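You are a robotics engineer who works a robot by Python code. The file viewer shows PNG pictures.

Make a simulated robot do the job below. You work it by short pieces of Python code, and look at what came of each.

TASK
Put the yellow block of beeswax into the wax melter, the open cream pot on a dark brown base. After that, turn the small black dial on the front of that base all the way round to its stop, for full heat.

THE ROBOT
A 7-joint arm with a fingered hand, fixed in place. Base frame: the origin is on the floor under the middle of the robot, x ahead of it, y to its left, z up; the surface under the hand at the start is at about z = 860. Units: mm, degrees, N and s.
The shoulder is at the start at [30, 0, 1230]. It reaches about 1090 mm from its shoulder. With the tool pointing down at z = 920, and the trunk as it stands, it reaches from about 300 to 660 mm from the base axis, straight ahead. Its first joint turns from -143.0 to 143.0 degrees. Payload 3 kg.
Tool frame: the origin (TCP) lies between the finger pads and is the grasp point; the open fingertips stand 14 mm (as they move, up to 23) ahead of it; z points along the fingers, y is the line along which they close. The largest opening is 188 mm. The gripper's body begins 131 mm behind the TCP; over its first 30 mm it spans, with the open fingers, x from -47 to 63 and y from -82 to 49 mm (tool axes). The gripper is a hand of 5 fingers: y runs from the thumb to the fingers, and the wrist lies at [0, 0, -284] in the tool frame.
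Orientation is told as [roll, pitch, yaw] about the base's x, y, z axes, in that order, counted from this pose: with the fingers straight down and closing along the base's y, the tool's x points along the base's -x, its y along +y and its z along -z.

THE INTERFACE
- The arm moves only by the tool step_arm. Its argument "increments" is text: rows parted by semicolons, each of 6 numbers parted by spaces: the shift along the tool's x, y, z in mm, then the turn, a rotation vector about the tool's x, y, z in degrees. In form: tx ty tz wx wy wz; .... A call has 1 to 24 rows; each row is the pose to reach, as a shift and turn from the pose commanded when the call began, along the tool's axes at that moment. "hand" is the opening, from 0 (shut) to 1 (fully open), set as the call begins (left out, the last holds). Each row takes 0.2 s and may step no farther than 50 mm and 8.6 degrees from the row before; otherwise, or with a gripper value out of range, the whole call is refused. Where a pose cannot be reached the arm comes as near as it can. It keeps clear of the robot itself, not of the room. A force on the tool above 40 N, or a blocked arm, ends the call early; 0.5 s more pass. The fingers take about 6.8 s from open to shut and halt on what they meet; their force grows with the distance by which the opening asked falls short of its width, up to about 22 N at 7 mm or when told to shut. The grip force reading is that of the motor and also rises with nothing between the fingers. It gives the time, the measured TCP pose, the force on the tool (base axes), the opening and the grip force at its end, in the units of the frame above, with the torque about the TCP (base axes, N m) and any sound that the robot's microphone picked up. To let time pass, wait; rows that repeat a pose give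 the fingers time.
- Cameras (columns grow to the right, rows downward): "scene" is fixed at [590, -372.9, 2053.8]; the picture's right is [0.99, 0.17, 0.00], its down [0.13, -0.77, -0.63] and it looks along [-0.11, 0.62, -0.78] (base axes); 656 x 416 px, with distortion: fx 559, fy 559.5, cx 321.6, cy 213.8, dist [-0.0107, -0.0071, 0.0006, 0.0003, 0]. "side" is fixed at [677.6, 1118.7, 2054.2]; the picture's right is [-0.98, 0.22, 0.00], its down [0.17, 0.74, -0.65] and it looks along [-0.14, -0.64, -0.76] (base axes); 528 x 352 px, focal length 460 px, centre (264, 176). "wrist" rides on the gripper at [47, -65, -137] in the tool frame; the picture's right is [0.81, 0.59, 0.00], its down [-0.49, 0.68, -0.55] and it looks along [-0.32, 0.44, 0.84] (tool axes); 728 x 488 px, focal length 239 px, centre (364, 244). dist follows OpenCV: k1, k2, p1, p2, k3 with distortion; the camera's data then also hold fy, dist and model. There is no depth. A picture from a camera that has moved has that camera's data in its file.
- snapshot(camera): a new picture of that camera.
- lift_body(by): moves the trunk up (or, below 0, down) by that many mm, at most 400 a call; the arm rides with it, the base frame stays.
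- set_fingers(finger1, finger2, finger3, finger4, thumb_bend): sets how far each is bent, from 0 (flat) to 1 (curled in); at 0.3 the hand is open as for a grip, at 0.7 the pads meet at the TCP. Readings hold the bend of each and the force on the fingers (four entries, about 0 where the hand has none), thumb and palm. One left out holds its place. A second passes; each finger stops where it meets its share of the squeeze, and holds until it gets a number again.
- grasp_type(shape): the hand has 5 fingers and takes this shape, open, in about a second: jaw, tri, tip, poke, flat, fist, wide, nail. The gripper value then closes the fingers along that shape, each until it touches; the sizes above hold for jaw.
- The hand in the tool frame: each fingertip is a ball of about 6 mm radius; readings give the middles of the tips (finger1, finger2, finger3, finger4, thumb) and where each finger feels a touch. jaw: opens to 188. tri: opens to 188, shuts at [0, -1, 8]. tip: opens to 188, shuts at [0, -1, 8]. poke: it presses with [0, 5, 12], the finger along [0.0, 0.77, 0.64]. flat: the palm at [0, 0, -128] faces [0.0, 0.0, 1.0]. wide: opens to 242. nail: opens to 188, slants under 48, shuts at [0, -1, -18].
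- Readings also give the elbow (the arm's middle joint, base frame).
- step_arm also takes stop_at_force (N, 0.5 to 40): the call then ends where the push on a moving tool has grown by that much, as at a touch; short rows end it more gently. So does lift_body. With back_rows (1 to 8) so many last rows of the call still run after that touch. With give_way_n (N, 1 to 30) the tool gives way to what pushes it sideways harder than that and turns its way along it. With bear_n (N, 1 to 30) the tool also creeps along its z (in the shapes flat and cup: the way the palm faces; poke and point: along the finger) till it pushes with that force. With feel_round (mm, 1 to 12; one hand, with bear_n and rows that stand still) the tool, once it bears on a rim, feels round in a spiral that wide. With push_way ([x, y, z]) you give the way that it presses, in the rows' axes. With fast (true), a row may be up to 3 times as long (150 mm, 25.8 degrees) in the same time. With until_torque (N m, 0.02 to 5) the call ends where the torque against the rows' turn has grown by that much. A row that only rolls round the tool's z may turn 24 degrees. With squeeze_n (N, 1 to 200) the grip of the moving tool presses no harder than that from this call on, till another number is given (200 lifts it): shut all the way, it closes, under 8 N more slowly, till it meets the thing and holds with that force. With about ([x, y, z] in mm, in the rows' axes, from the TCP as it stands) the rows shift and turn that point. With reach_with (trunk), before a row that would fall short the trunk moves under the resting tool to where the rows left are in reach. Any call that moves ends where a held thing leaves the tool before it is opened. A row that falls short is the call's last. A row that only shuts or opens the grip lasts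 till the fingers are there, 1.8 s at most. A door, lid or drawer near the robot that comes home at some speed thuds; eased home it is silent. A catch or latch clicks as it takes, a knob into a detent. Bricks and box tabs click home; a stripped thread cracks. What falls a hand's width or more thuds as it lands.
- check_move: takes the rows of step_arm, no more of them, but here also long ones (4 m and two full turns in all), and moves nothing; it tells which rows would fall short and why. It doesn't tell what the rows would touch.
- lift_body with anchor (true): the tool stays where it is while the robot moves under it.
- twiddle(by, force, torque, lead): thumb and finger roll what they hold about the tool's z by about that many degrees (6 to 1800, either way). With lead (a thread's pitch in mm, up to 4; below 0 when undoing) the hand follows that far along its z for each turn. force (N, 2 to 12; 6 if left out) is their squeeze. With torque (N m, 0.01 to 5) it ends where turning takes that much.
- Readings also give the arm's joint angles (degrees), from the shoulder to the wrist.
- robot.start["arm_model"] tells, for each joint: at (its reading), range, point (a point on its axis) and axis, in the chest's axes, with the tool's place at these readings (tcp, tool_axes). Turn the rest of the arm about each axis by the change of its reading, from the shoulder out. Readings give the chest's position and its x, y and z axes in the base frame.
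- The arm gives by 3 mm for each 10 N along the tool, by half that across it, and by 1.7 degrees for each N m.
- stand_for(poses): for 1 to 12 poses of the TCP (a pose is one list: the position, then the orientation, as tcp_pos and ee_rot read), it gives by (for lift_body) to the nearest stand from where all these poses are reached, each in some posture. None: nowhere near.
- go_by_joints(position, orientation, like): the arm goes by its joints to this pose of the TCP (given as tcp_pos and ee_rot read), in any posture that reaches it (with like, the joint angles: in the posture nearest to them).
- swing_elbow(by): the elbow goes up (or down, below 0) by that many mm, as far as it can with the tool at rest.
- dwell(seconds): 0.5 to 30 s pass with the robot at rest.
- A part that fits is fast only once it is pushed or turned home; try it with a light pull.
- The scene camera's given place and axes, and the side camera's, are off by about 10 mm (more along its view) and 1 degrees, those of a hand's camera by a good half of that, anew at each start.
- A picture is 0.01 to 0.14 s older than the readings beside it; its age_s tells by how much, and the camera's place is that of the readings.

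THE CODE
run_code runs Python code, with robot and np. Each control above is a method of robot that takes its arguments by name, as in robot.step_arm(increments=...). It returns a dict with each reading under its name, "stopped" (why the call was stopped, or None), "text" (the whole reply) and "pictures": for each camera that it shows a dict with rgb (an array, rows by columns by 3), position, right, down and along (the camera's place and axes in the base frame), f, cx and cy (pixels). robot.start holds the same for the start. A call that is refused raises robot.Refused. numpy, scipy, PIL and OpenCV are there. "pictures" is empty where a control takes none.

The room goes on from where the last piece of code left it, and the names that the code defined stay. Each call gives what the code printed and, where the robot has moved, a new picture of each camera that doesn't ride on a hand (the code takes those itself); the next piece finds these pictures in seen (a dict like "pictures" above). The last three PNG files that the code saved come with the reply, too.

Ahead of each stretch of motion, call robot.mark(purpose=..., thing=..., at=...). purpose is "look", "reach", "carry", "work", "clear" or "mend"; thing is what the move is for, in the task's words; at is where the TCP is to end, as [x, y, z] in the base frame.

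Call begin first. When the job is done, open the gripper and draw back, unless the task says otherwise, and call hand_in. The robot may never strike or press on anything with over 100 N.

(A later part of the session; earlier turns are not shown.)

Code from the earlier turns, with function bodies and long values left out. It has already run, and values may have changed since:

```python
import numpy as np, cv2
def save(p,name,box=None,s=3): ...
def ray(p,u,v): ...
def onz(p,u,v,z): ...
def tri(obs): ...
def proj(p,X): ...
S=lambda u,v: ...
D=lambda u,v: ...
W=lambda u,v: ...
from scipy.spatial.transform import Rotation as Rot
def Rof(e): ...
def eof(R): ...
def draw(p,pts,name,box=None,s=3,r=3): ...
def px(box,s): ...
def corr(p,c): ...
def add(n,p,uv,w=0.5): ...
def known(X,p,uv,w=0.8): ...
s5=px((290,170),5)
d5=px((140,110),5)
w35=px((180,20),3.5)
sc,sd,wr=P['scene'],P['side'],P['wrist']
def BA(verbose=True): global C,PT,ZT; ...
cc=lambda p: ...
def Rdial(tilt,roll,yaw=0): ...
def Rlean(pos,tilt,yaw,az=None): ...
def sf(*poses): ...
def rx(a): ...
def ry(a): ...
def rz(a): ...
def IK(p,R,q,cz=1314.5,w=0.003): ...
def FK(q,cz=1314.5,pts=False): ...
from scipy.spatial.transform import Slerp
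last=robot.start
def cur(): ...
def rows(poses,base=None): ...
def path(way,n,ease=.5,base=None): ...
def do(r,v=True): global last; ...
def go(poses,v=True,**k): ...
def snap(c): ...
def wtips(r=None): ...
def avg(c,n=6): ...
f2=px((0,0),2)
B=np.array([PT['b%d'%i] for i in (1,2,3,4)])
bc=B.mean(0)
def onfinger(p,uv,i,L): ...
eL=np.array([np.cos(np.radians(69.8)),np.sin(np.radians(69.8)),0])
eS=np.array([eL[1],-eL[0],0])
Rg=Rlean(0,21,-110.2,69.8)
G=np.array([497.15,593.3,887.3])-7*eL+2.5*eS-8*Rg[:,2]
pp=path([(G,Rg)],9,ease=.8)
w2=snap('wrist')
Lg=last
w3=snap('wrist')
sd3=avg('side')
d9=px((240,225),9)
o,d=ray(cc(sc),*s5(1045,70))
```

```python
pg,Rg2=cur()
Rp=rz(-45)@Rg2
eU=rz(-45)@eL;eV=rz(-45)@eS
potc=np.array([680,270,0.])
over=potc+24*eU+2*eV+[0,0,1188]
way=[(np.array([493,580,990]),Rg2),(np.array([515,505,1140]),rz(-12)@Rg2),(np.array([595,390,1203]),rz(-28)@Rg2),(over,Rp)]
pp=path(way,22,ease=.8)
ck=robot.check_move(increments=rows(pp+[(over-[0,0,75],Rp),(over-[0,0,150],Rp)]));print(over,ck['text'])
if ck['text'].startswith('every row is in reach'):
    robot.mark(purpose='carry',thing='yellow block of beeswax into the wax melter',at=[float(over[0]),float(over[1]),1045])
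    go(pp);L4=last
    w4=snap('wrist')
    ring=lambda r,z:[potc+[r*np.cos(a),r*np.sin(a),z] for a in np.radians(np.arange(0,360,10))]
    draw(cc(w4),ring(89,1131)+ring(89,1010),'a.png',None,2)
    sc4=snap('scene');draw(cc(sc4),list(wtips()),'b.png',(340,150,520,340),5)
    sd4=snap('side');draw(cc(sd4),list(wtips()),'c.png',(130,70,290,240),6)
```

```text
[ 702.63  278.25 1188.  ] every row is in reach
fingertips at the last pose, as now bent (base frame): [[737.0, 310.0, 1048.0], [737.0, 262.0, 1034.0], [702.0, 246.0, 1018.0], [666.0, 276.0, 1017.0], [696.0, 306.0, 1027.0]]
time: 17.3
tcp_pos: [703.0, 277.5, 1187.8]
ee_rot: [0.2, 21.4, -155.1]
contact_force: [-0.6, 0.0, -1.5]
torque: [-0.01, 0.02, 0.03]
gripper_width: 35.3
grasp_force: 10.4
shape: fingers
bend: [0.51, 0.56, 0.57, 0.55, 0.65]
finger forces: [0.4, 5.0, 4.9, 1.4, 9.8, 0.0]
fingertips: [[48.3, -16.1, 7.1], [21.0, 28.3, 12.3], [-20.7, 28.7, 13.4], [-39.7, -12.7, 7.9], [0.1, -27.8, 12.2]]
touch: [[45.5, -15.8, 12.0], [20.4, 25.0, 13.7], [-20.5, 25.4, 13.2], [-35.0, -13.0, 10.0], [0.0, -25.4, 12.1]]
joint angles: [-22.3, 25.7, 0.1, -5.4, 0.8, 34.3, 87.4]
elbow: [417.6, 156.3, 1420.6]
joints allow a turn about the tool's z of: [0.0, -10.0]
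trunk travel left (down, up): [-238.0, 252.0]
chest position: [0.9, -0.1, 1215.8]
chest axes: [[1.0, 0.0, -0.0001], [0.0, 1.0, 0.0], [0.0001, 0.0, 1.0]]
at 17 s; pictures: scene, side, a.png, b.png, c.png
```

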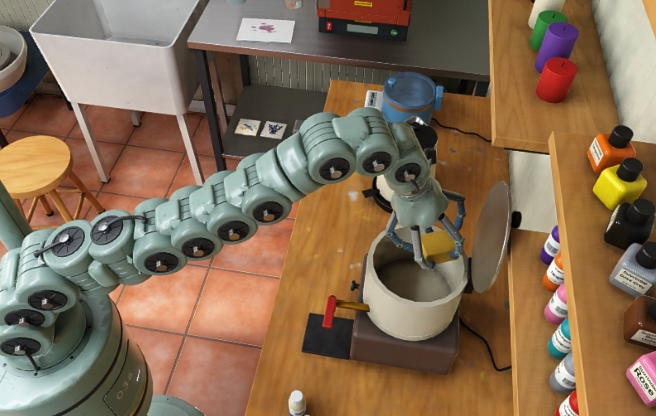

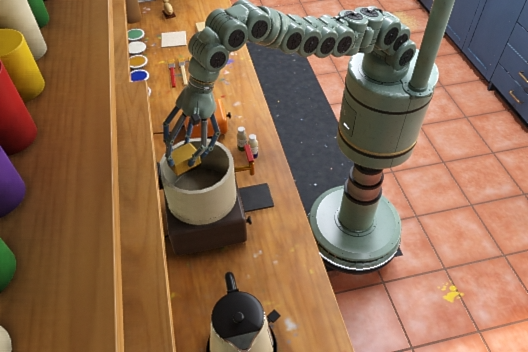

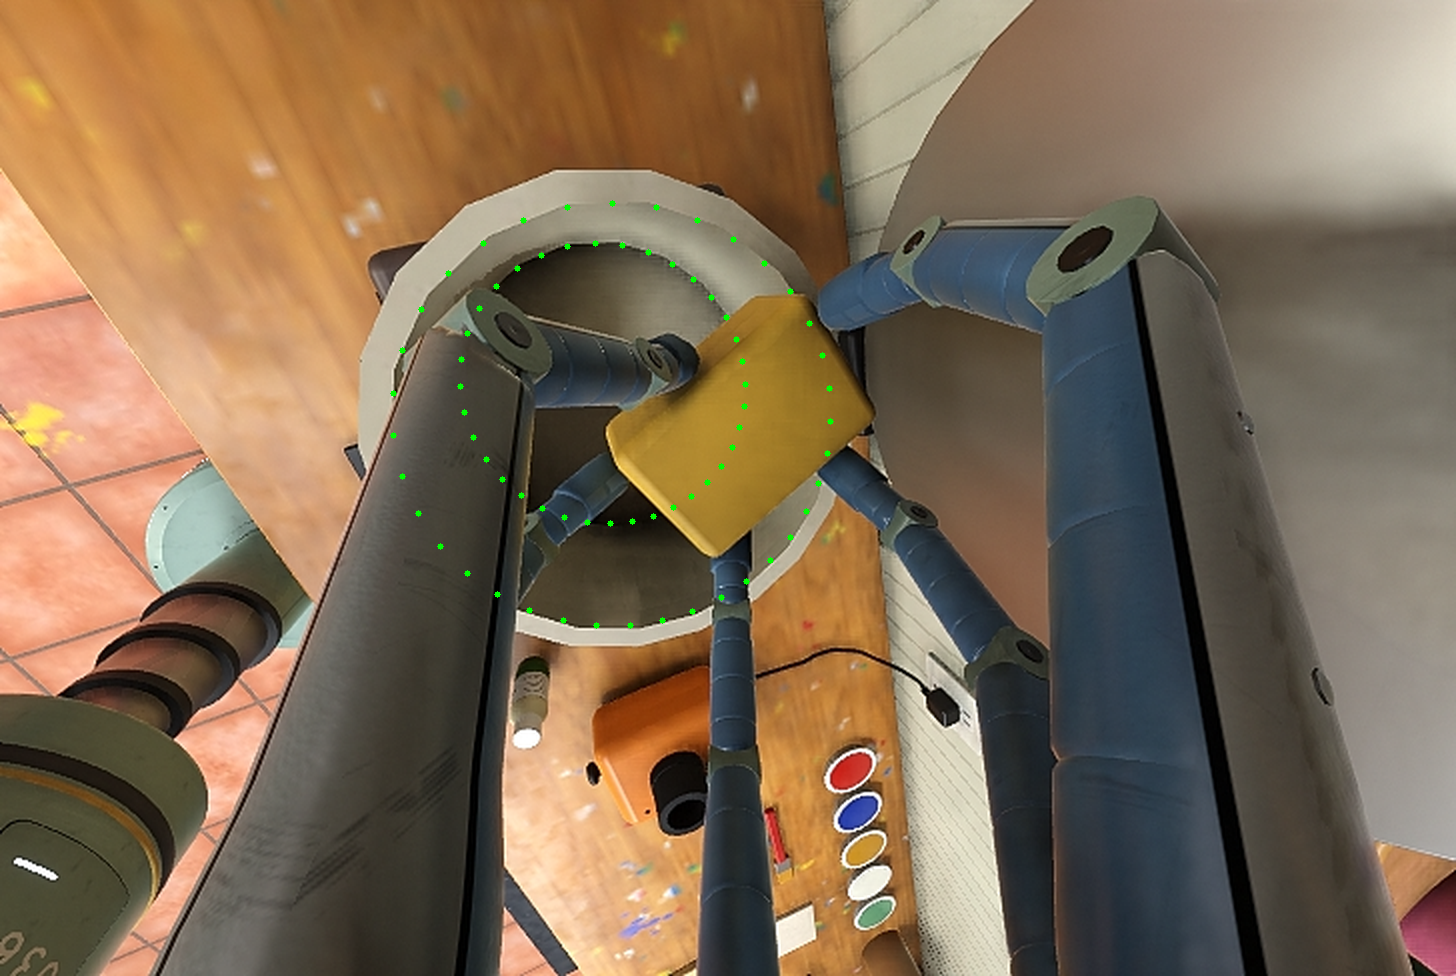

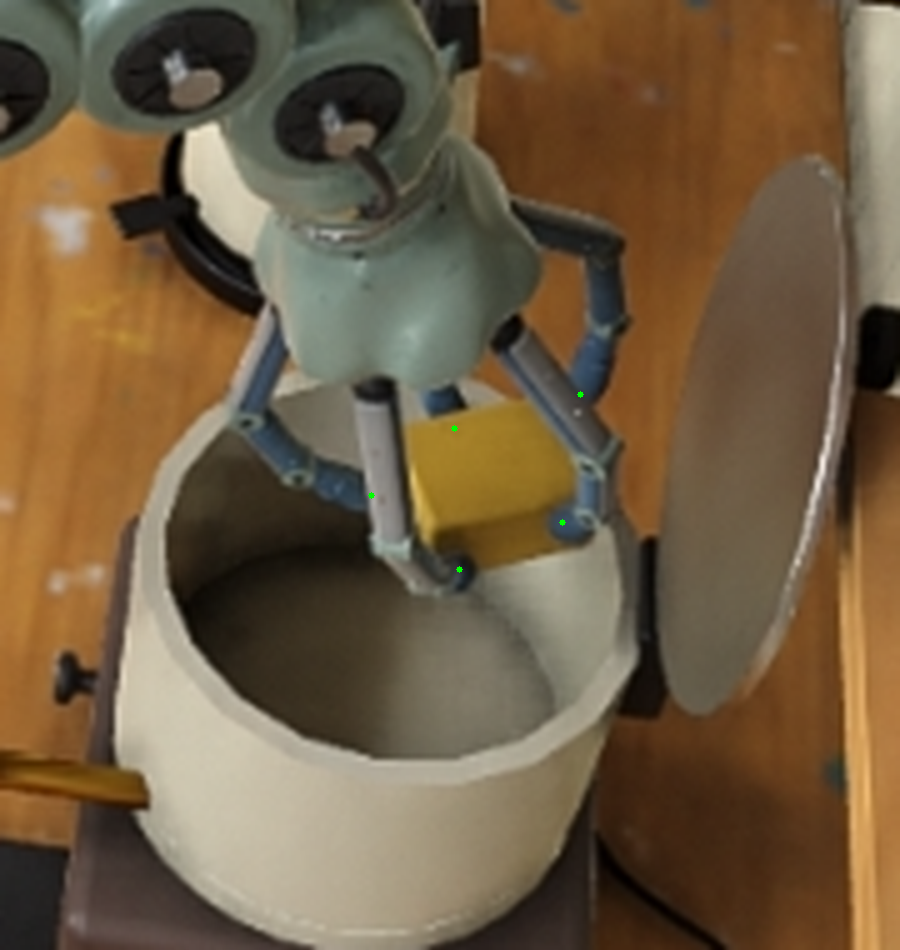

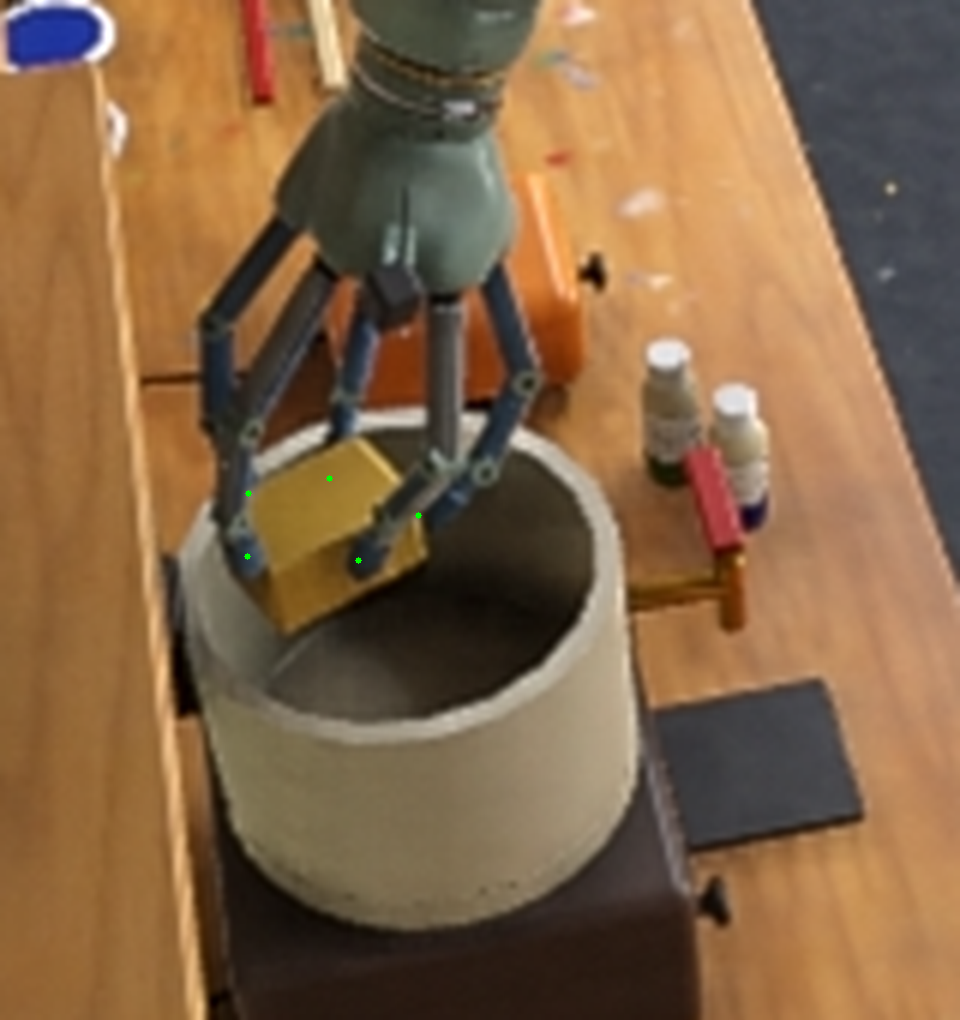

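```python
dn=potc+19*eU+3*eV
robot.mark(purpose='carry',thing='yellow block of beeswax into the wax melter',at=[float(dn[0]),float(dn[1]),1045])
go(path([(dn+[0,0,1105],Rp)],6,ease=.7),v=False);print(last['tcp_pos'],last['contact_force'],last['stopped'])
go(path([(dn+[0,0,1036],Rp)],16,ease=0),stop_at_force=2.5)
w5=snap('wrist');draw(cc(w5),ring(89,1131)+ring(89,1010),'a.png',None,2)
sd5=snap('side');draw(cc(sd5),[],'c.png',(130,70,290,240),6)
```

```text
[697.1, 276.5, 1106.0] [-0.2, -0.1, -1.5] None
time: 21.3
tcp_pos: [700.4, 276.4, 1078.9]
ee_rot: [-0.5, 21.6, -155.6]
contact_force: [0.1, -0.2, -0.9]
torque: [0.0, 0.02, 0.0]
gripper_width: 32.4
grasp_force: 10.5
shape: fingers
bend: [0.53, 0.56, 0.57, 0.55, 0.65]
finger forces: [1.6, 4.7, 5.0, 1.0, 9.8, 0.1]
fingertips: [[44.9, -15.7, 6.6], [21.0, 28.3, 12.3], [-20.7, 28.7, 13.4], [-39.7, -12.7, 7.9], [0.1, -27.8, 12.2]]
touch: [[43.6, -14.6, 12.1], [21.9, 24.7, 13.5], [-21.5, 25.2, 12.9], [-36.4, -13.0, 10.1], [-0.1, -24.4, 11.8]]
joint angles: [-56.8, 31.2, 24.5, -7.0, 9.1, 31.6, 76.2]
elbow: [398.1, 187.3, 1333.0]
joints allow a turn about the tool's z of: [90.0, -260.0]
trunk travel left (down, up): [-252.0, 238.0]
chest position: [0.8, 0.4, 1228.3]
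chest axes: [[1.0, 0.0, -0.0002], [0.0, 1.0, 0.0], [0.0002, 0.0, 1.0]]
stopped in row 8: the force on the tool changed by as much as was asked; the commanded pose now lies on the row's line, as far along as the tool got
at 21 s; pictures: scene, side, a.png, c.png
```

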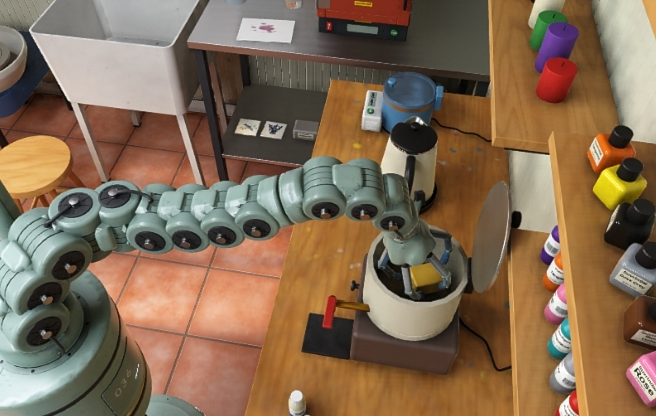

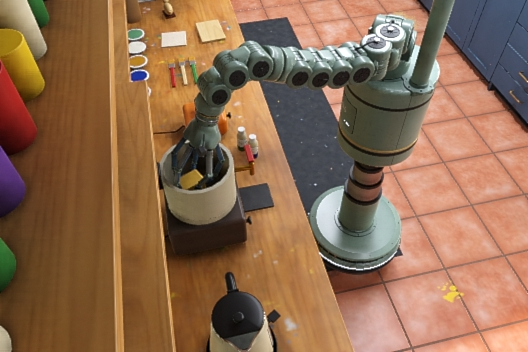

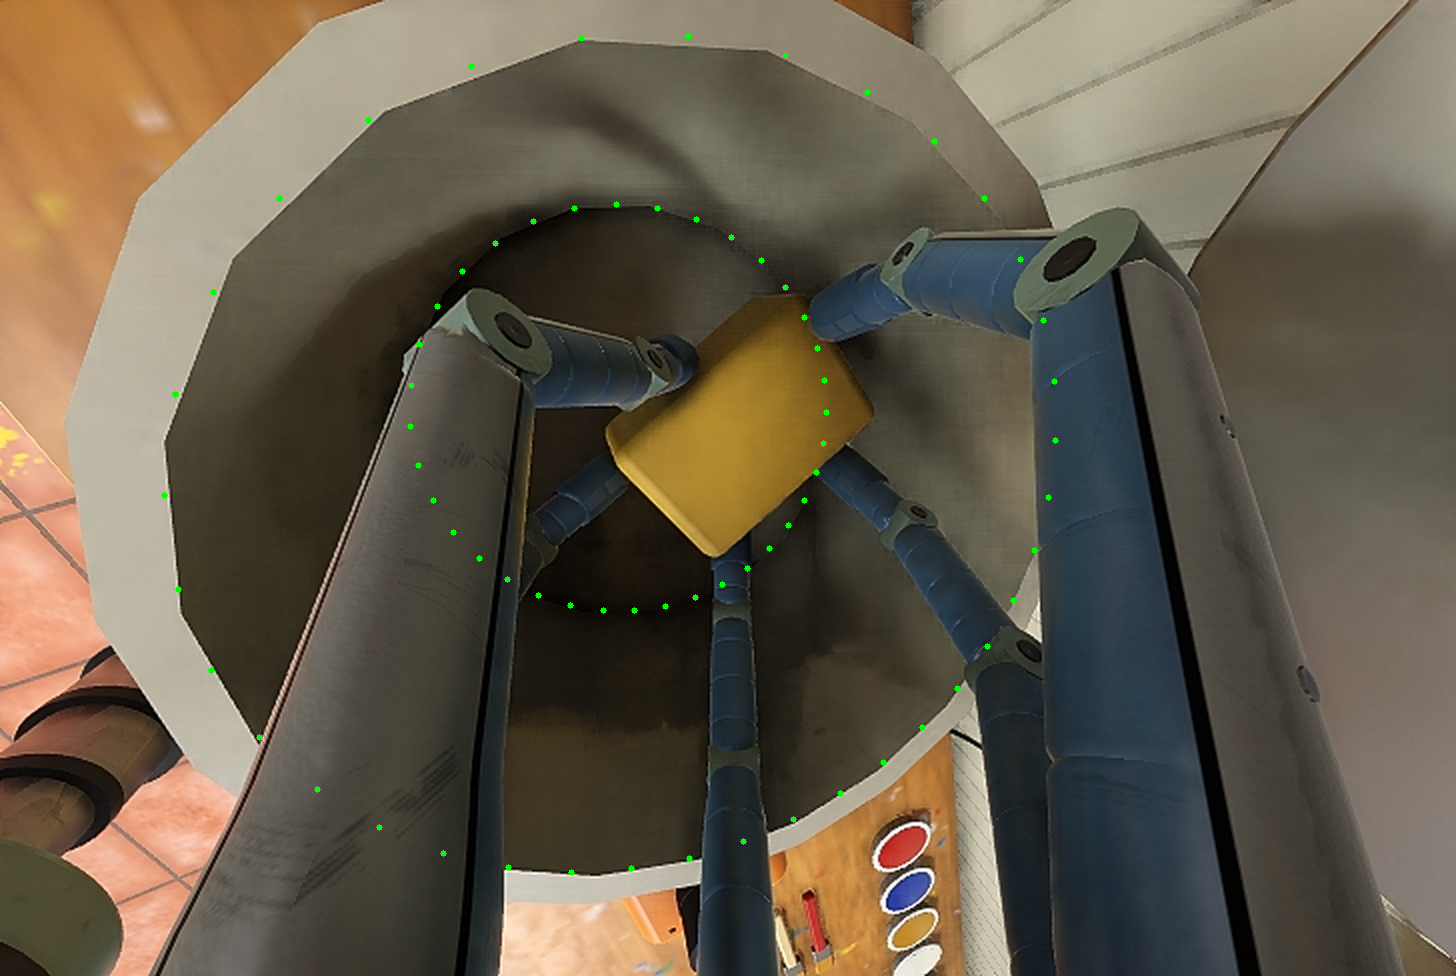

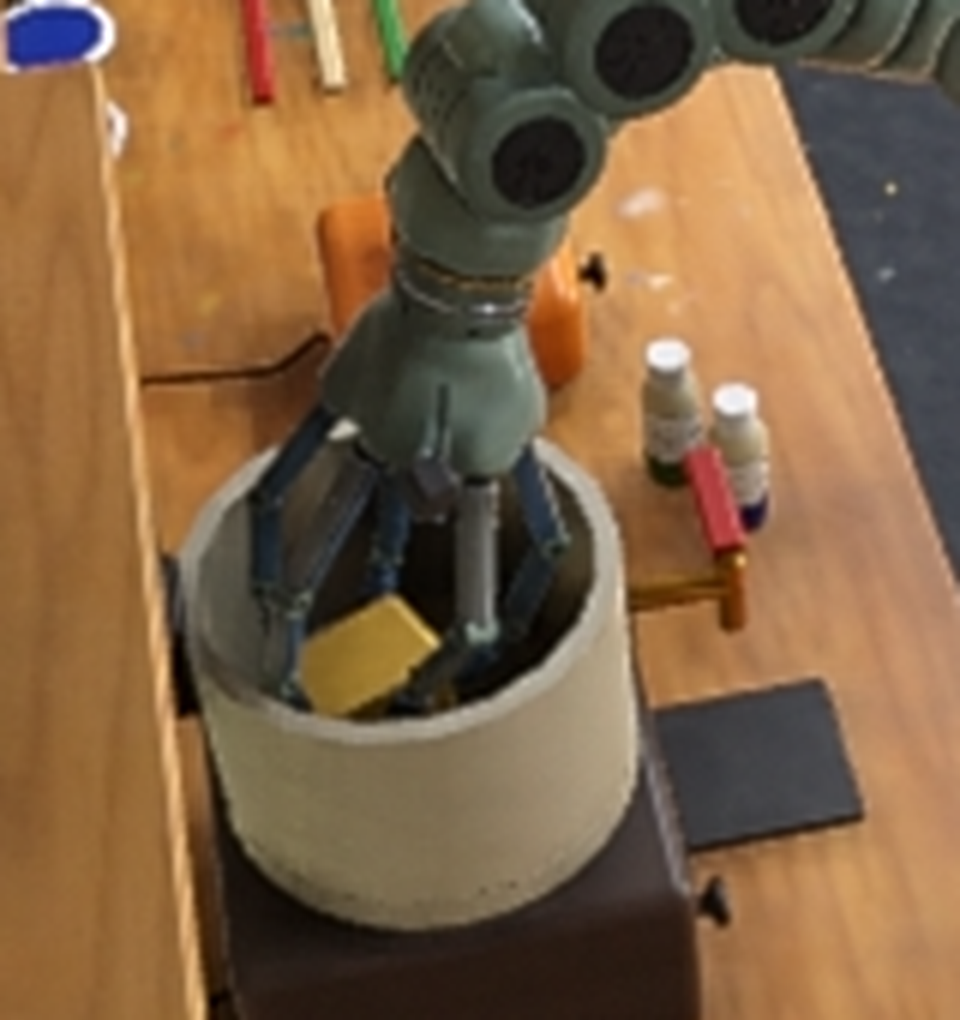

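```python
L5=last;d6=px((130,70),6);s5b=px((340,150),5)
print('f4',[onfinger(sd5,d6(*uv),3,L5) for uv in [(556,545)]],[onfinger(sd4,d6(*uv),3,L4) for uv in [(527,381),(486,468)]],[onfinger(sc4,s5b(*uv),3,L4) for uv in [(248,417),(297,473)]])
def kn(i,r,z,pose=None):
    p,R=pose or cur();a=np.radians([-18,54,126,198,270][i]);return p+R@np.array([r*np.cos(a),r*np.sin(a),z])
for i,r,z in [(0,78,-72),(0,70,-23.7),(1,66,-64),(1,55,-13),(2,66,-64),(3,75,-69),(4,64,-62)]:
    X=kn(i,r,z);print(i,X,np.linalg.norm((X-potc)[:2]))
print(robot.check_move(increments=rows(path([(dn+[0,0,1036],Rp)],10,ease=0)))['text'])
```

```text
f4 [(np.float64(75.9), np.float64(-66.5))] [(np.float64(75.0), np.float64(-64.3)), (np.float64(67.0), np.float64(-18.0))] [(np.float64(71.8), np.float64(-62.8)), (np.float64(64.6), np.float64(-16.7))]
0 [ 729.31  315.29 1173.35] 66.95107903686437
0 [ 739.91  317.85 1125.62] 76.6737827842336
1 [ 734.24  232.51 1152.25] 65.93508432149332
1 [ 741.97  246.28 1102.53] 66.35891408459563
2 [ 668.54  202.71 1123.69] 68.26348435299275
3 [ 607.48  259.04 1116.98] 73.34475149938324
4 [ 653.21  324.68 1137.06] 60.884373174917116
every row is in reach
fingertips at the last pose, as now bent (base frame): [[732.0, 308.0, 1047.0], [732.0, 259.0, 1033.0], [696.0, 243.0, 1017.0], [661.0, 273.0, 1015.0], [690.0, 303.0, 1026.0]]
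at 21 s; pictures: scene, side
```

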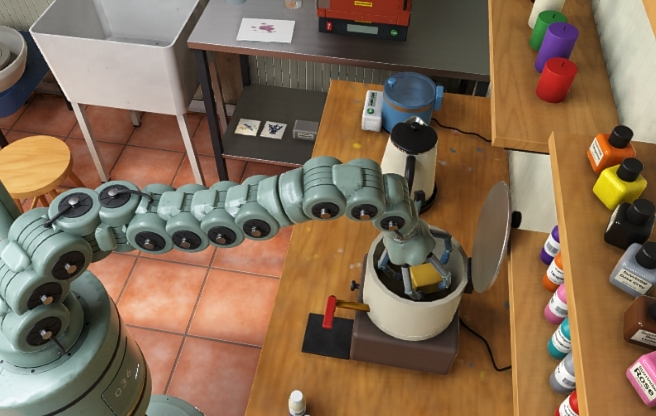

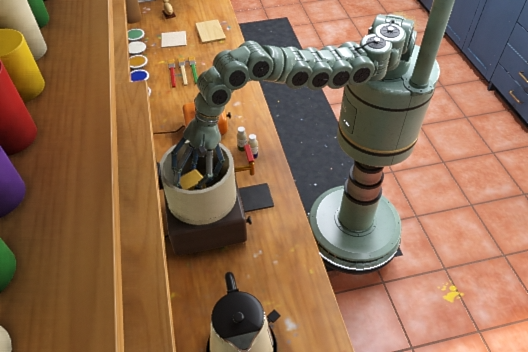

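```python
go(path([(dn-1*eU+[0,0,1036],Rp)],11,ease=0),stop_at_force=3.5)
w6=snap('wrist');draw(cc(w6),ring(89,1131)+ring(89,1010),'a.png',None,2)
```

```text
time: 22.6
tcp_pos: [699.0, 276.1, 1071.6]
ee_rot: [-0.6, 21.3, -155.5]
contact_force: [4.3, 0.2, 0.0]
torque: [-0.04, 0.3, 0.02]
gripper_width: 31.8
grasp_force: 14.5
shape: fingers
bend: [0.53, 0.56, 0.57, 0.55, 0.65]
finger forces: [2.6, 5.0, 5.1, 6.4, 9.6, 0.1]
fingertips: [[45.5, -13.8, 8.5], [21.0, 28.3, 12.3], [-20.7, 28.7, 13.4], [-39.9, -12.3, 7.2], [0.1, -27.8, 12.2]]
touch: [[42.8, -14.5, 13.4], [20.7, 25.4, 12.8], [-20.5, 24.2, 12.8], [-75.1, -24.6, -70.9], [-0.7, -25.1, 11.7]]
joint angles: [-56.8, 31.2, 24.6, -6.7, 9.2, 31.3, 75.9]
elbow: [398.1, 190.0, 1332.9]
joints allow a turn about the tool's z of: [90.0, -260.0]
trunk travel left (down, up): [-252.0, 238.0]
chest position: [1.1, 0.4, 1228.3]
chest axes: [[1.0, -0.0001, -0.0005], [0.0001, 1.0, 0.0], [0.0005, 0.0, 1.0]]
stopped in row 4: the force on the tool changed by as much as was asked; the commanded pose now lies on the row's line, as far along as the tool got
at 23 s; pictures: scene, side, a.png
```

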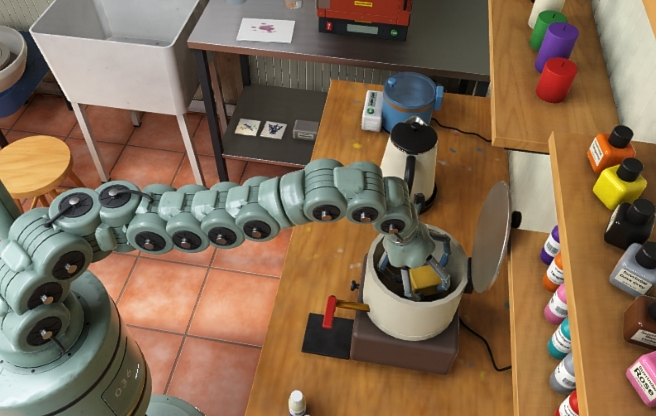

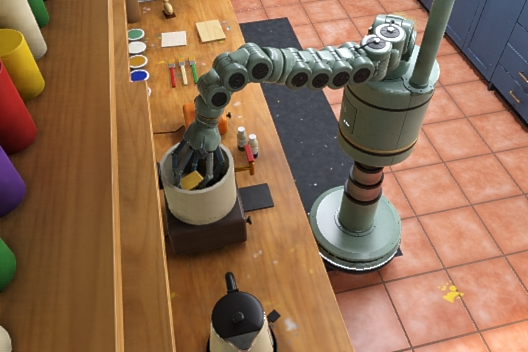

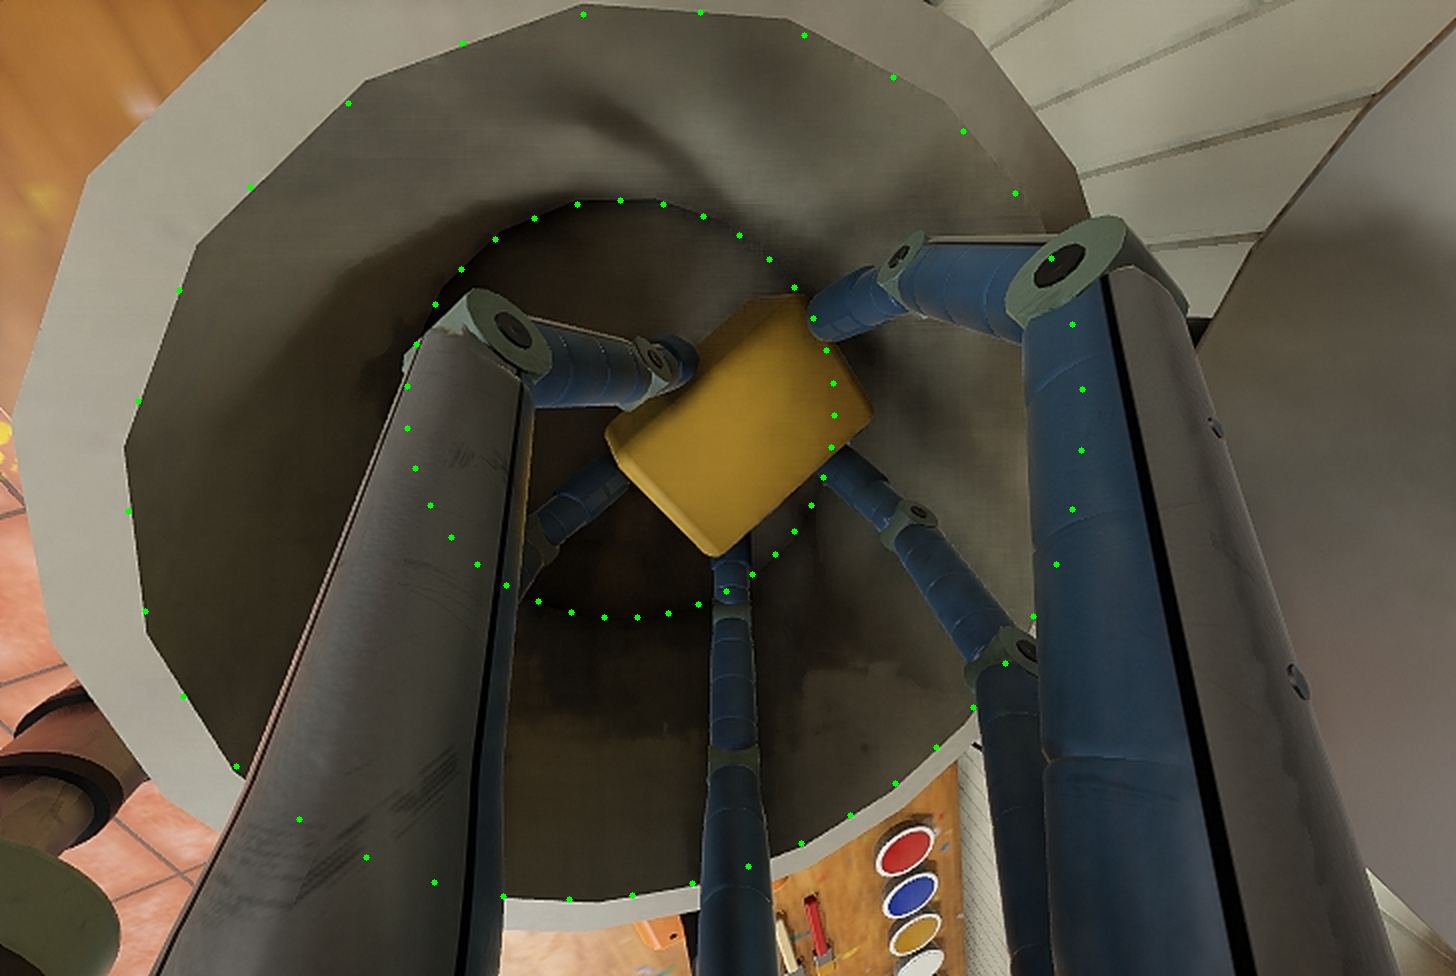

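```python
dn=np.array([703.4,272.6,0])
Rc=cur()[1]
go([(dn+[0,0,1069],Rc)],v=False);print(last['tcp_pos'],last['contact_force'],last['finger forces'],last['stopped'])
if np.linalg.norm(last['contact_force'][:2])<2.5:
    go(path([(dn+[0,0,1036],Rc)],8,ease=0),stop_at_force=3.5)
w6=snap('wrist');draw(cc(w6),ring(89,1131)+ring(89,1010),'a.png',None,2)
```

```text
[702.8, 271.1, 1068.8] [0.6, 0.6, -1.5] [0.5, 5.0, 4.9, 1.2, 10.0, 0.1] None
time: 25.6
tcp_pos: [703.8, 275.4, 1046.5]
ee_rot: [-0.4, 21.9, -155.5]
contact_force: [-0.4, -1.0, -0.2]
torque: [0.0, -0.07, -0.06]
gripper_width: 33.6
grasp_force: 11.8
shape: fingers
bend: [0.52, 0.57, 0.57, 0.54, 0.65]
finger forces: [2.8, 4.6, 4.9, 1.1, 9.8, 0.0]
fingertips: [[46.6, -14.7, 8.4], [21.0, 28.3, 12.3], [-20.7, 28.7, 13.4], [-40.4, -13.2, 8.9], [0.1, -27.8, 12.2]]
touch: [[45.5, -14.9, 11.9], [21.0, 25.2, 12.7], [-20.8, 25.8, 12.6], [-36.0, -12.7, 10.6], [0.2, -24.8, 11.3]]
joint angles: [-58.0, 31.6, 25.5, -5.7, 10.3, 29.6, 74.9]
elbow: [392.0, 188.6, 1323.1]
joints allow a turn about the tool's z of: [90.0, -250.0]
trunk travel left (down, up): [-252.0, 238.0]
chest position: [0.5, 0.4, 1228.3]
chest axes: [[1.0, 0.0, 0.0], [0.0, 1.0, 0.0], [0.0, 0.0, 1.0]]
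stopped in row 8: the force on the tool changed by as much as was asked; the commanded pose now lies on the row's line, as far along as the tool got
at 26 s; pictures: scene, side, a.png
```

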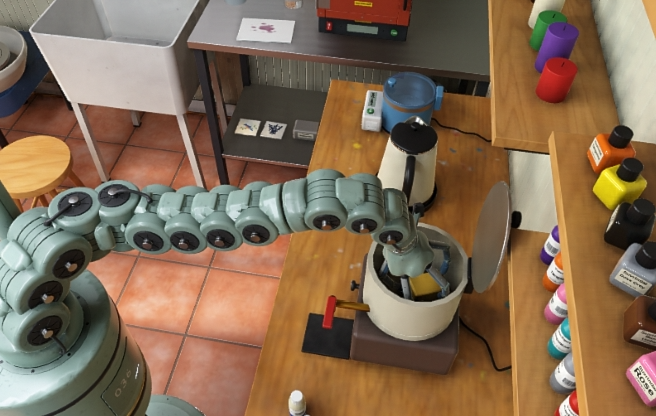

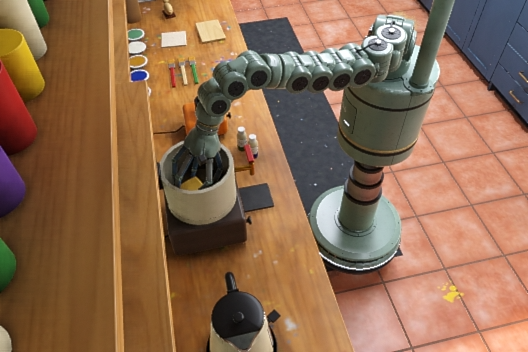

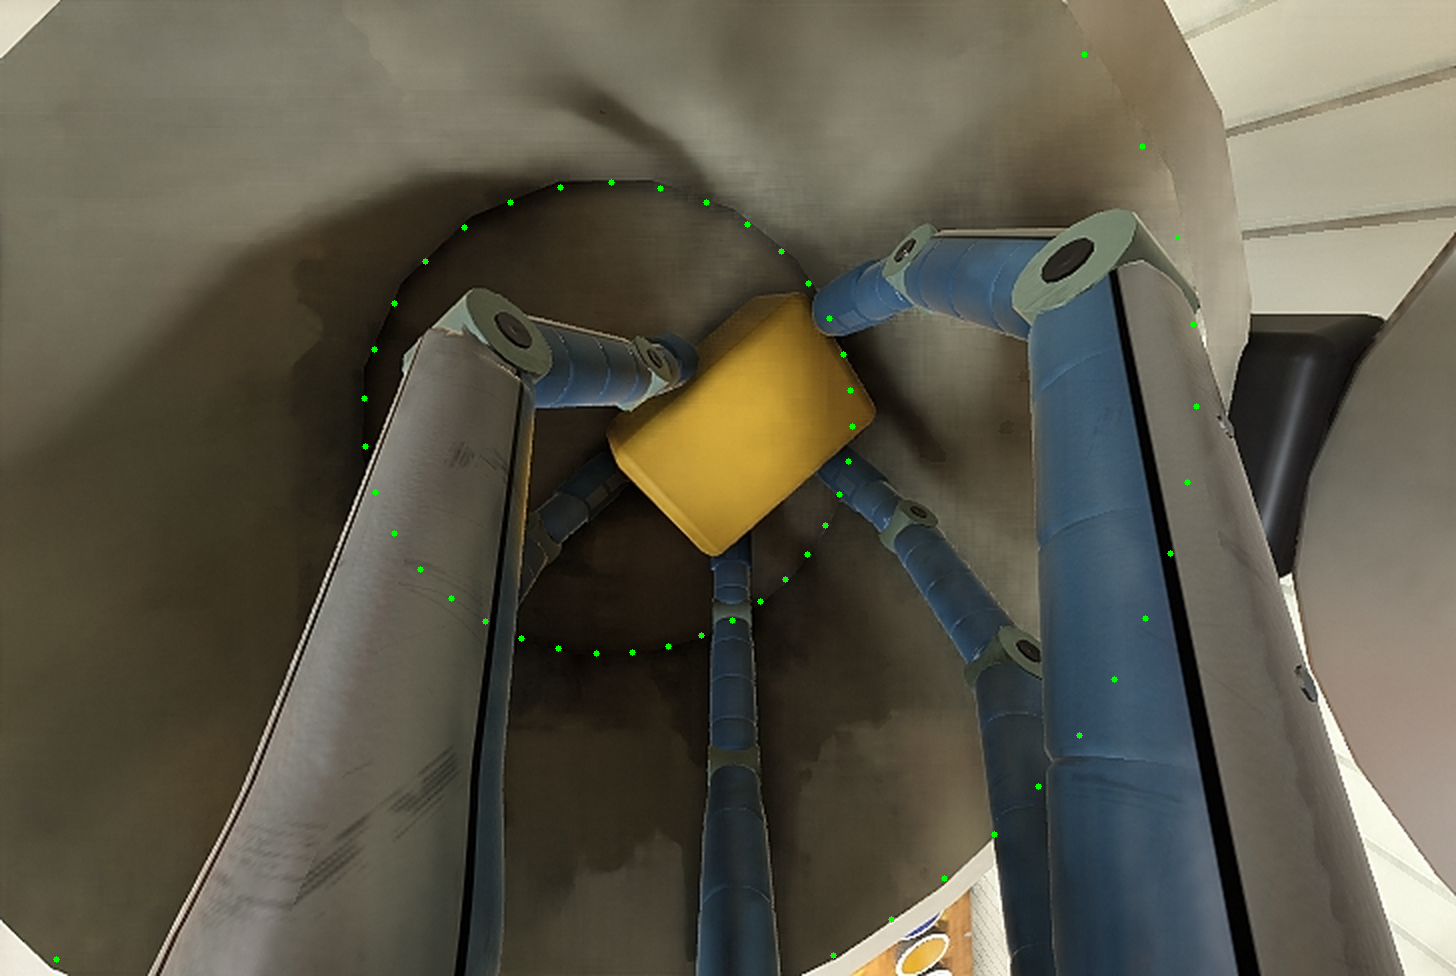

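```python
robot.mark(purpose='clear',thing='yellow block of beeswax',at=[703,276,1170])
do(robot.set_fingers(finger2=.563,finger3=.563,thumb_bend=.575))
pc,Rc=cur()
DC=np.array([554.,330,911]);Rd=Rdial(18,4)
sl=Slerp([0,1],Rot.from_matrix([Rc,Rd]));print(np.degrees((Rot.from_matrix(Rc).inv()*Rot.from_matrix(Rd)).magnitude()))
up=np.array([703.5,276,1110]);mid=np.array([500,350,1180.]);pre=DC-(8+75)*Rd[:,2]
wayA=[(np.array([698,278,1170]),Rc),(np.array([620,305,1205]),sl(.15).as_matrix()),(mid,sl(.4).as_matrix())]
ppA=path(wayA,13,ease=.6,base=(up,Rc))
ppB=path([(np.array([460,345,1060]),sl(.72).as_matrix()),(pre,Rd)],10,ease=.5,base=wayA[-1])
q=np.array(last['joint angles'])
np.set_printoptions(precision=1)
for p,R in ppA+ppB:
    q,e=IK(p,R,q,1228);print(p,R[:,2]*100,q,round(e,1))
print(FK(q,1228,True)[2])
print(robot.check_move(increments=rows([(up,Rc)]+ppA+ppB))['text'])
```

```text
time: 26.9
tcp_pos: [703.4, 273.4, 1048.4]
ee_rot: [-0.6, 21.8, -155.5]
contact_force: [-0.6, -0.6, 1.9]
mean force: [-0.46, -0.34, 0.56]
torque: [0.06, -0.05, 0.02]
gripper_width: 41.3
grasp_force: 1.5
shape: fingers
bend: [0.52, 0.56, 0.56, 0.55, 0.57]
finger forces: [2.3, 0.1, 0.3, 0.3, 0.0, 0.0]
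fingertips: [[46.4, -15.0, 8.5], [23.0, 31.6, 6.8], [-23.5, 30.4, 7.4], [-40.4, -13.2, 8.9], [-0.8, -48.1, 11.0]]
touch: [[43.5, -14.9, 13.2], -, -, -, -]
joint angles: [-58.1, 31.6, 25.6, -5.6, 10.4, 29.6, 74.7]
elbow: [395.6, 183.1, 1322.4]
trunk travel left (down, up): [-252.0, 238.0]
chest position: [0.3, 0.3, 1228.3]
chest axes: [[1.0, 0.0, 0.0002], [0.0, 1.0, 0.0001], [-0.0002, -0.0001, 1.0]]
120.19395078573659
[ 703.2  276.1 1125. ] [ 33.4  16.4 -92.8] [-51.1  28.6  19.9  -6.1   2.9  32.2  77.1] 0.0
[ 701.9  276.6 1144.8] [ 33.4  16.4 -92.8] [-48.7  27.9  18.   -6.2   1.4  32.9  77.9] 0.0
[ 699.2  277.6 1164.7] [ 33.4  16.4 -92.8] [-46.5  27.1  16.2  -6.2   0.1  33.5  78.9] 0.0
[ 690.9  280.5 1180. ] [ 35.2  18.6 -91.7] [-53.3  26.7  20.4  -6.5  -0.   33.7  79.8] 0.0
[ 666.2  288.9 1194.2] [ 38.3  22.  -89.7] [-68.8  26.2  29.2  -7.4  -0.5  33.6  81.4] 0.0
[ 634.2  300.  1203.6] [ 41.8  25.1 -87.3] [-88.7  17.4  36.   -2.2 -26.4  26.9  86.4] 0.0
[ 607.6  309.5 1205. ] [ 45.6  27.9 -84.5] [-82.3   5.9  36.   10.4 -68.4  19.6 120.8] 0.0
[ 583.3  318.3 1204.4] [ 49.4  30.1 -81.6] [-74.    3.8  36.   16.4 -82.9  18.  143.8] 0.0
[ 560.7  326.7 1202.2] [ 53.   31.7 -78.6] [-67.8   2.9  36.   20.8 -94.6  17.3 163.5] 0.0
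[ 540.3  334.4 1198. ] [ 56.4  32.8 -75.7] [-66.    2.6  36.   22.3 -97.8  17.1 172. ] 13.7
[ 523.   341.  1192.2] [ 59.4  33.5 -73.2] [-66.3   2.6  36.   22.  -94.8  16.9 172. ] 36.9
[ 509.4  346.3 1185.6] [ 61.7  33.8 -71.1] [-66.1   2.7  36.   21.9 -92.4  16.6 172. ] 55.7
[ 500.  350. 1180.] [ 63.4  33.9 -69.6] [-65.7   2.9  36.   21.9 -90.8  16.2 172. ] 68.9
[ 491.9  349.9 1166.8] [ 66.4  33.8 -66.7] [-62.5   3.5  36.   22.3 -88.1  14.9 172. ] 89.6
[ 481.8  349.5 1148. ] [ 70.4  33.2 -62.8] [-57.    4.5  36.   23.1 -84.6  12.8 172. ] 116.6
[ 471.9  348.6 1124.6] [ 75.1  31.6 -58. ] [-49.6   5.9  36.   24.4 -81.    9.7 172. ] 146.6
[ 464.1  347.2 1097.5] [ 79.9  28.8 -52.8] [-58.5  10.3  -8.8  36.4  41.1 -15.3 165. ] 0.0
[ 460.2  345.5 1068.1] [ 84.4  24.9 -47.5] [-63.2  13.4  -6.9  36.1  48.8 -18.9 172. ] 0.0
[ 460.3  343.3 1037.5] [ 88.3  19.9 -42.6] [-67.1  16.4   1.5  35.1  49.8 -24.1 172. ] 0.0
[ 462.1  340.  1007.1] [ 91.2  14.3 -38.3] [-72.1  19.1  11.3  33.5  45.  -28.5 172. ] 0.0
[465.6 336.2 978.8] [ 93.3   8.7 -34.9] [-79.3  21.4  21.1  31.4  37.8 -30.8 172. ] 0.0
[470.4 332.7 954.6] [ 94.5   3.8 -32.5] [-90.   23.2  30.6  28.5  31.6 -30.6 172. ] 0.0
[475.1 330.  936.6] [ 95.1  -0.  -30.9] [-101.1   24.5   36.    25.    33.4  -27.9  172. ] 6.8
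[[  30.     0.  1228. ]
 [  25.2   24.7 1283.2]
 [  16.4   69.5 1323. ]
 [   5.3  126.6 1340.3]
 [  31.2  179.5 1354.3]
 [  84.4  208.2 1359.6]
 [ 131.1  241.4 1339.9]
 [ 162.7  272.8 1298.8]
 [ 173.2  296.6 1244. ]
 [ 160.7  308.3 1185.8]
 [ 149.   319.1 1131.9]
 [ 165.6  328.6 1074.4]
 [ 207.5  333.7 1030.8]
 [ 264.3  333.2 1011.5]
 [ 476.2  331.4  939.6]]
would fall short: row 23, 24 (row 23: the arm would meet the robot's body; short by 25.0 mm and 6.0 degrees; another posture of the arm reaches the last pose; with reach_with the robot looks for a place from which the rows are in reach)
fingertips at the last pose, as now bent (base frame): [[487.0, 283.0, 944.0], [471.0, 309.0, 902.0], [473.0, 355.0, 905.0], [488.0, 369.0, 947.0], [500.0, 327.0, 977.0]]
at 27 s; pictures: scene, side
```

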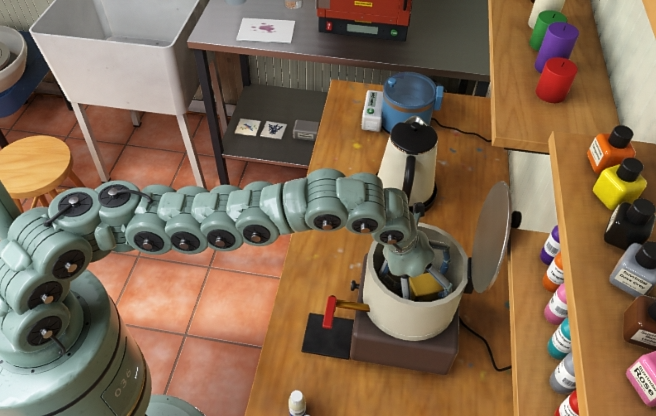

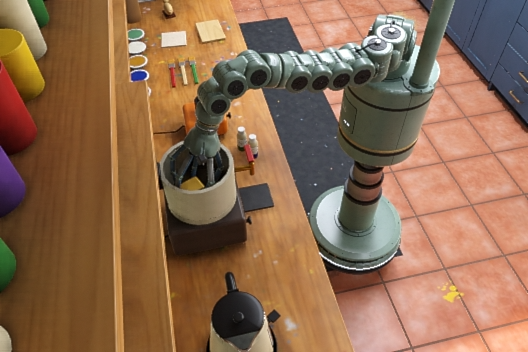

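```python
pre=DC-(8+55)*Rd[:,2]
for cz in (1228,1150):
  for j3 in (-25,-10,5,20):
    q,e=IK(DC-8*Rd[:,2],Rd,np.array([-62-1.3*j3,27,j3,25,-115,24,0]),cz);q2,e2=IK(pre,Rd,q,cz)
    Lk=FK(q2,cz,True)[2]
    print(cz,q,round(e,1),q2,round(e2,1),np.linalg.norm(Lk[8:,:2],axis=1).min())
qa,e=IK(np.array([698,278,1170]),Rc,np.array(last['joint angles']),1228)
qb,e=IK(pre,Rd,np.array([-62,27,0,25,-115,24,0]),1228)
for t in np.linspace(0,1,13):
    q=qa+(qb-qa)*t;p,R=FK(q,1228);print(q,p,R[:,2]*100,-R[:,1]*100)
```

```text
1228 [-39.   28.4 -22.2  23.  -96.3  22.8   2.8] 0.0 [-48.8  26.9 -23.4  25.2 -86.5  21.6   8.3] 0.0 366.1810689071356
1228 [ -52.8   28.2   -9.4   24.3 -109.3   23.7    6.7] 0.0 [ -61.5   26.9   -9.7   26.4 -102.    23.4   11.9] 0.0 372.1978517310272
1228 [ -65.6   28.1    4.    24.6 -122.8   24.7    6. ] 0.0 [ -72.8   26.7    4.1   26.8 -116.9   25.5   10.3] 0.0 373.2747311111846
1228 [ -79.2   28.1   17.8   23.8 -135.6   24.9    1.9] 0.0 [ -84.1   26.4   18.3   26.3 -131.7   27.     4.5] 0.0 368.5467769687687
1150 [-46.4  23.3 -20.9  26.5 -94.3  19.6   5.7] 0.0 [-57.2  21.9 -20.7  28.7 -87.3  18.6   9.6] 0.0 361.4647006462058
1150 [ -55.7   23.4   -8.8   27.4 -108.5   22.2    6.5] 0.0 [ -64.8   22.    -8.5   29.4 -102.2   22.1   10.2] 0.0 368.616258985466
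1150 [ -64.1   23.1    3.4   27.7 -122.1   24.8    3.1] 0.0 [ -71.4   21.7    3.8   29.7 -116.    25.6    6.4] 0.0 368.939106627396
1150 [ -71.9   22.7   15.4   27.6 -135.2   26.9   -3.3] 0.0 [ -77.2   21.    15.7   29.8 -129.8   28.7   -0.6] 0.0 364.28176791838325
[-46.1  26.8  15.8  -6.   -0.4  33.6  79.1] [ 698.  278. 1170.] [ 33.4  16.4 -92.8] [-41.8  90.8   1. ]
[-48.   26.8  14.5  -3.3  -9.7  32.8  73.4] [ 665.2  261.6 1105.2] [ 23.5  -1.3 -97.2] [-52.7  83.8 -13.8]
[-49.9  26.8  13.1  -0.5 -19.   32.1  67.8] [ 630.4  237.5 1056.5] [ 16.4 -20.6 -96.5] [-66.3  70.1 -26.2]
[-51.8  26.8  11.7   2.2 -28.3  31.4  62.2] [ 599.8  209.5 1025.3] [ 13.5 -39.9 -90.7] [-80.1  49.5 -33.6]
[-53.8  26.8  10.4   4.9 -37.6  30.7  56.5] [ 577.7  182.6 1010.2] [ 15.7 -57.2 -80.5] [-91.1  23.2 -34.2]
[-55.7  26.8   9.    7.6 -46.9  29.9  50.9] [ 566.1  162.9 1007.8] [ 23.3 -70.2 -67.3] [-96.1  -6.  -26.9]
[-57.6  26.8   7.7  10.4 -56.2  29.2  45.2] [ 564.   155.2 1013.1] [ 35.3 -77.3 -52.7] [-93.1 -34.4 -12. ]
[-59.5  26.8   6.3  13.1 -65.5  28.5  39.6] [ 567.8  162.6 1019.9] [ 50.2 -77.3 -38.8] [-81.4 -57.4   9.1]
[-61.4  26.8   4.9  15.8 -74.8  27.7  33.9] [ 572.3  185.2 1022.8] [ 65.9 -70.  -27.5] [-61.7 -71.2  33.6]
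[-63.3  26.8   3.6  18.6 -84.1  27.   28.3] [ 571.4  220.2 1016.9] [ 80.  -56.4 -20.4] [-36.6 -72.9  57.9]
[-65.3  26.8   2.2  21.3 -93.4  26.3  22.6] [560.  261.4 999.4] [ 90.5 -38.4 -18.5] [-10.1 -61.5  78.2]
[ -67.2   26.8    0.8   24.  -102.7   25.6   17. ] [534.5 300.9 969.9] [ 95.7 -18.6 -22.1] [ 13.7 -38.3  91.3]
[ -69.1   26.8   -0.5   26.7 -112.    24.8   11.3] [494.1 330.  930.5] [ 95.1  -0.  -30.9] [30.8 -7.  94.9]
at 27 s; pictures: none, as the robot has not moved
```

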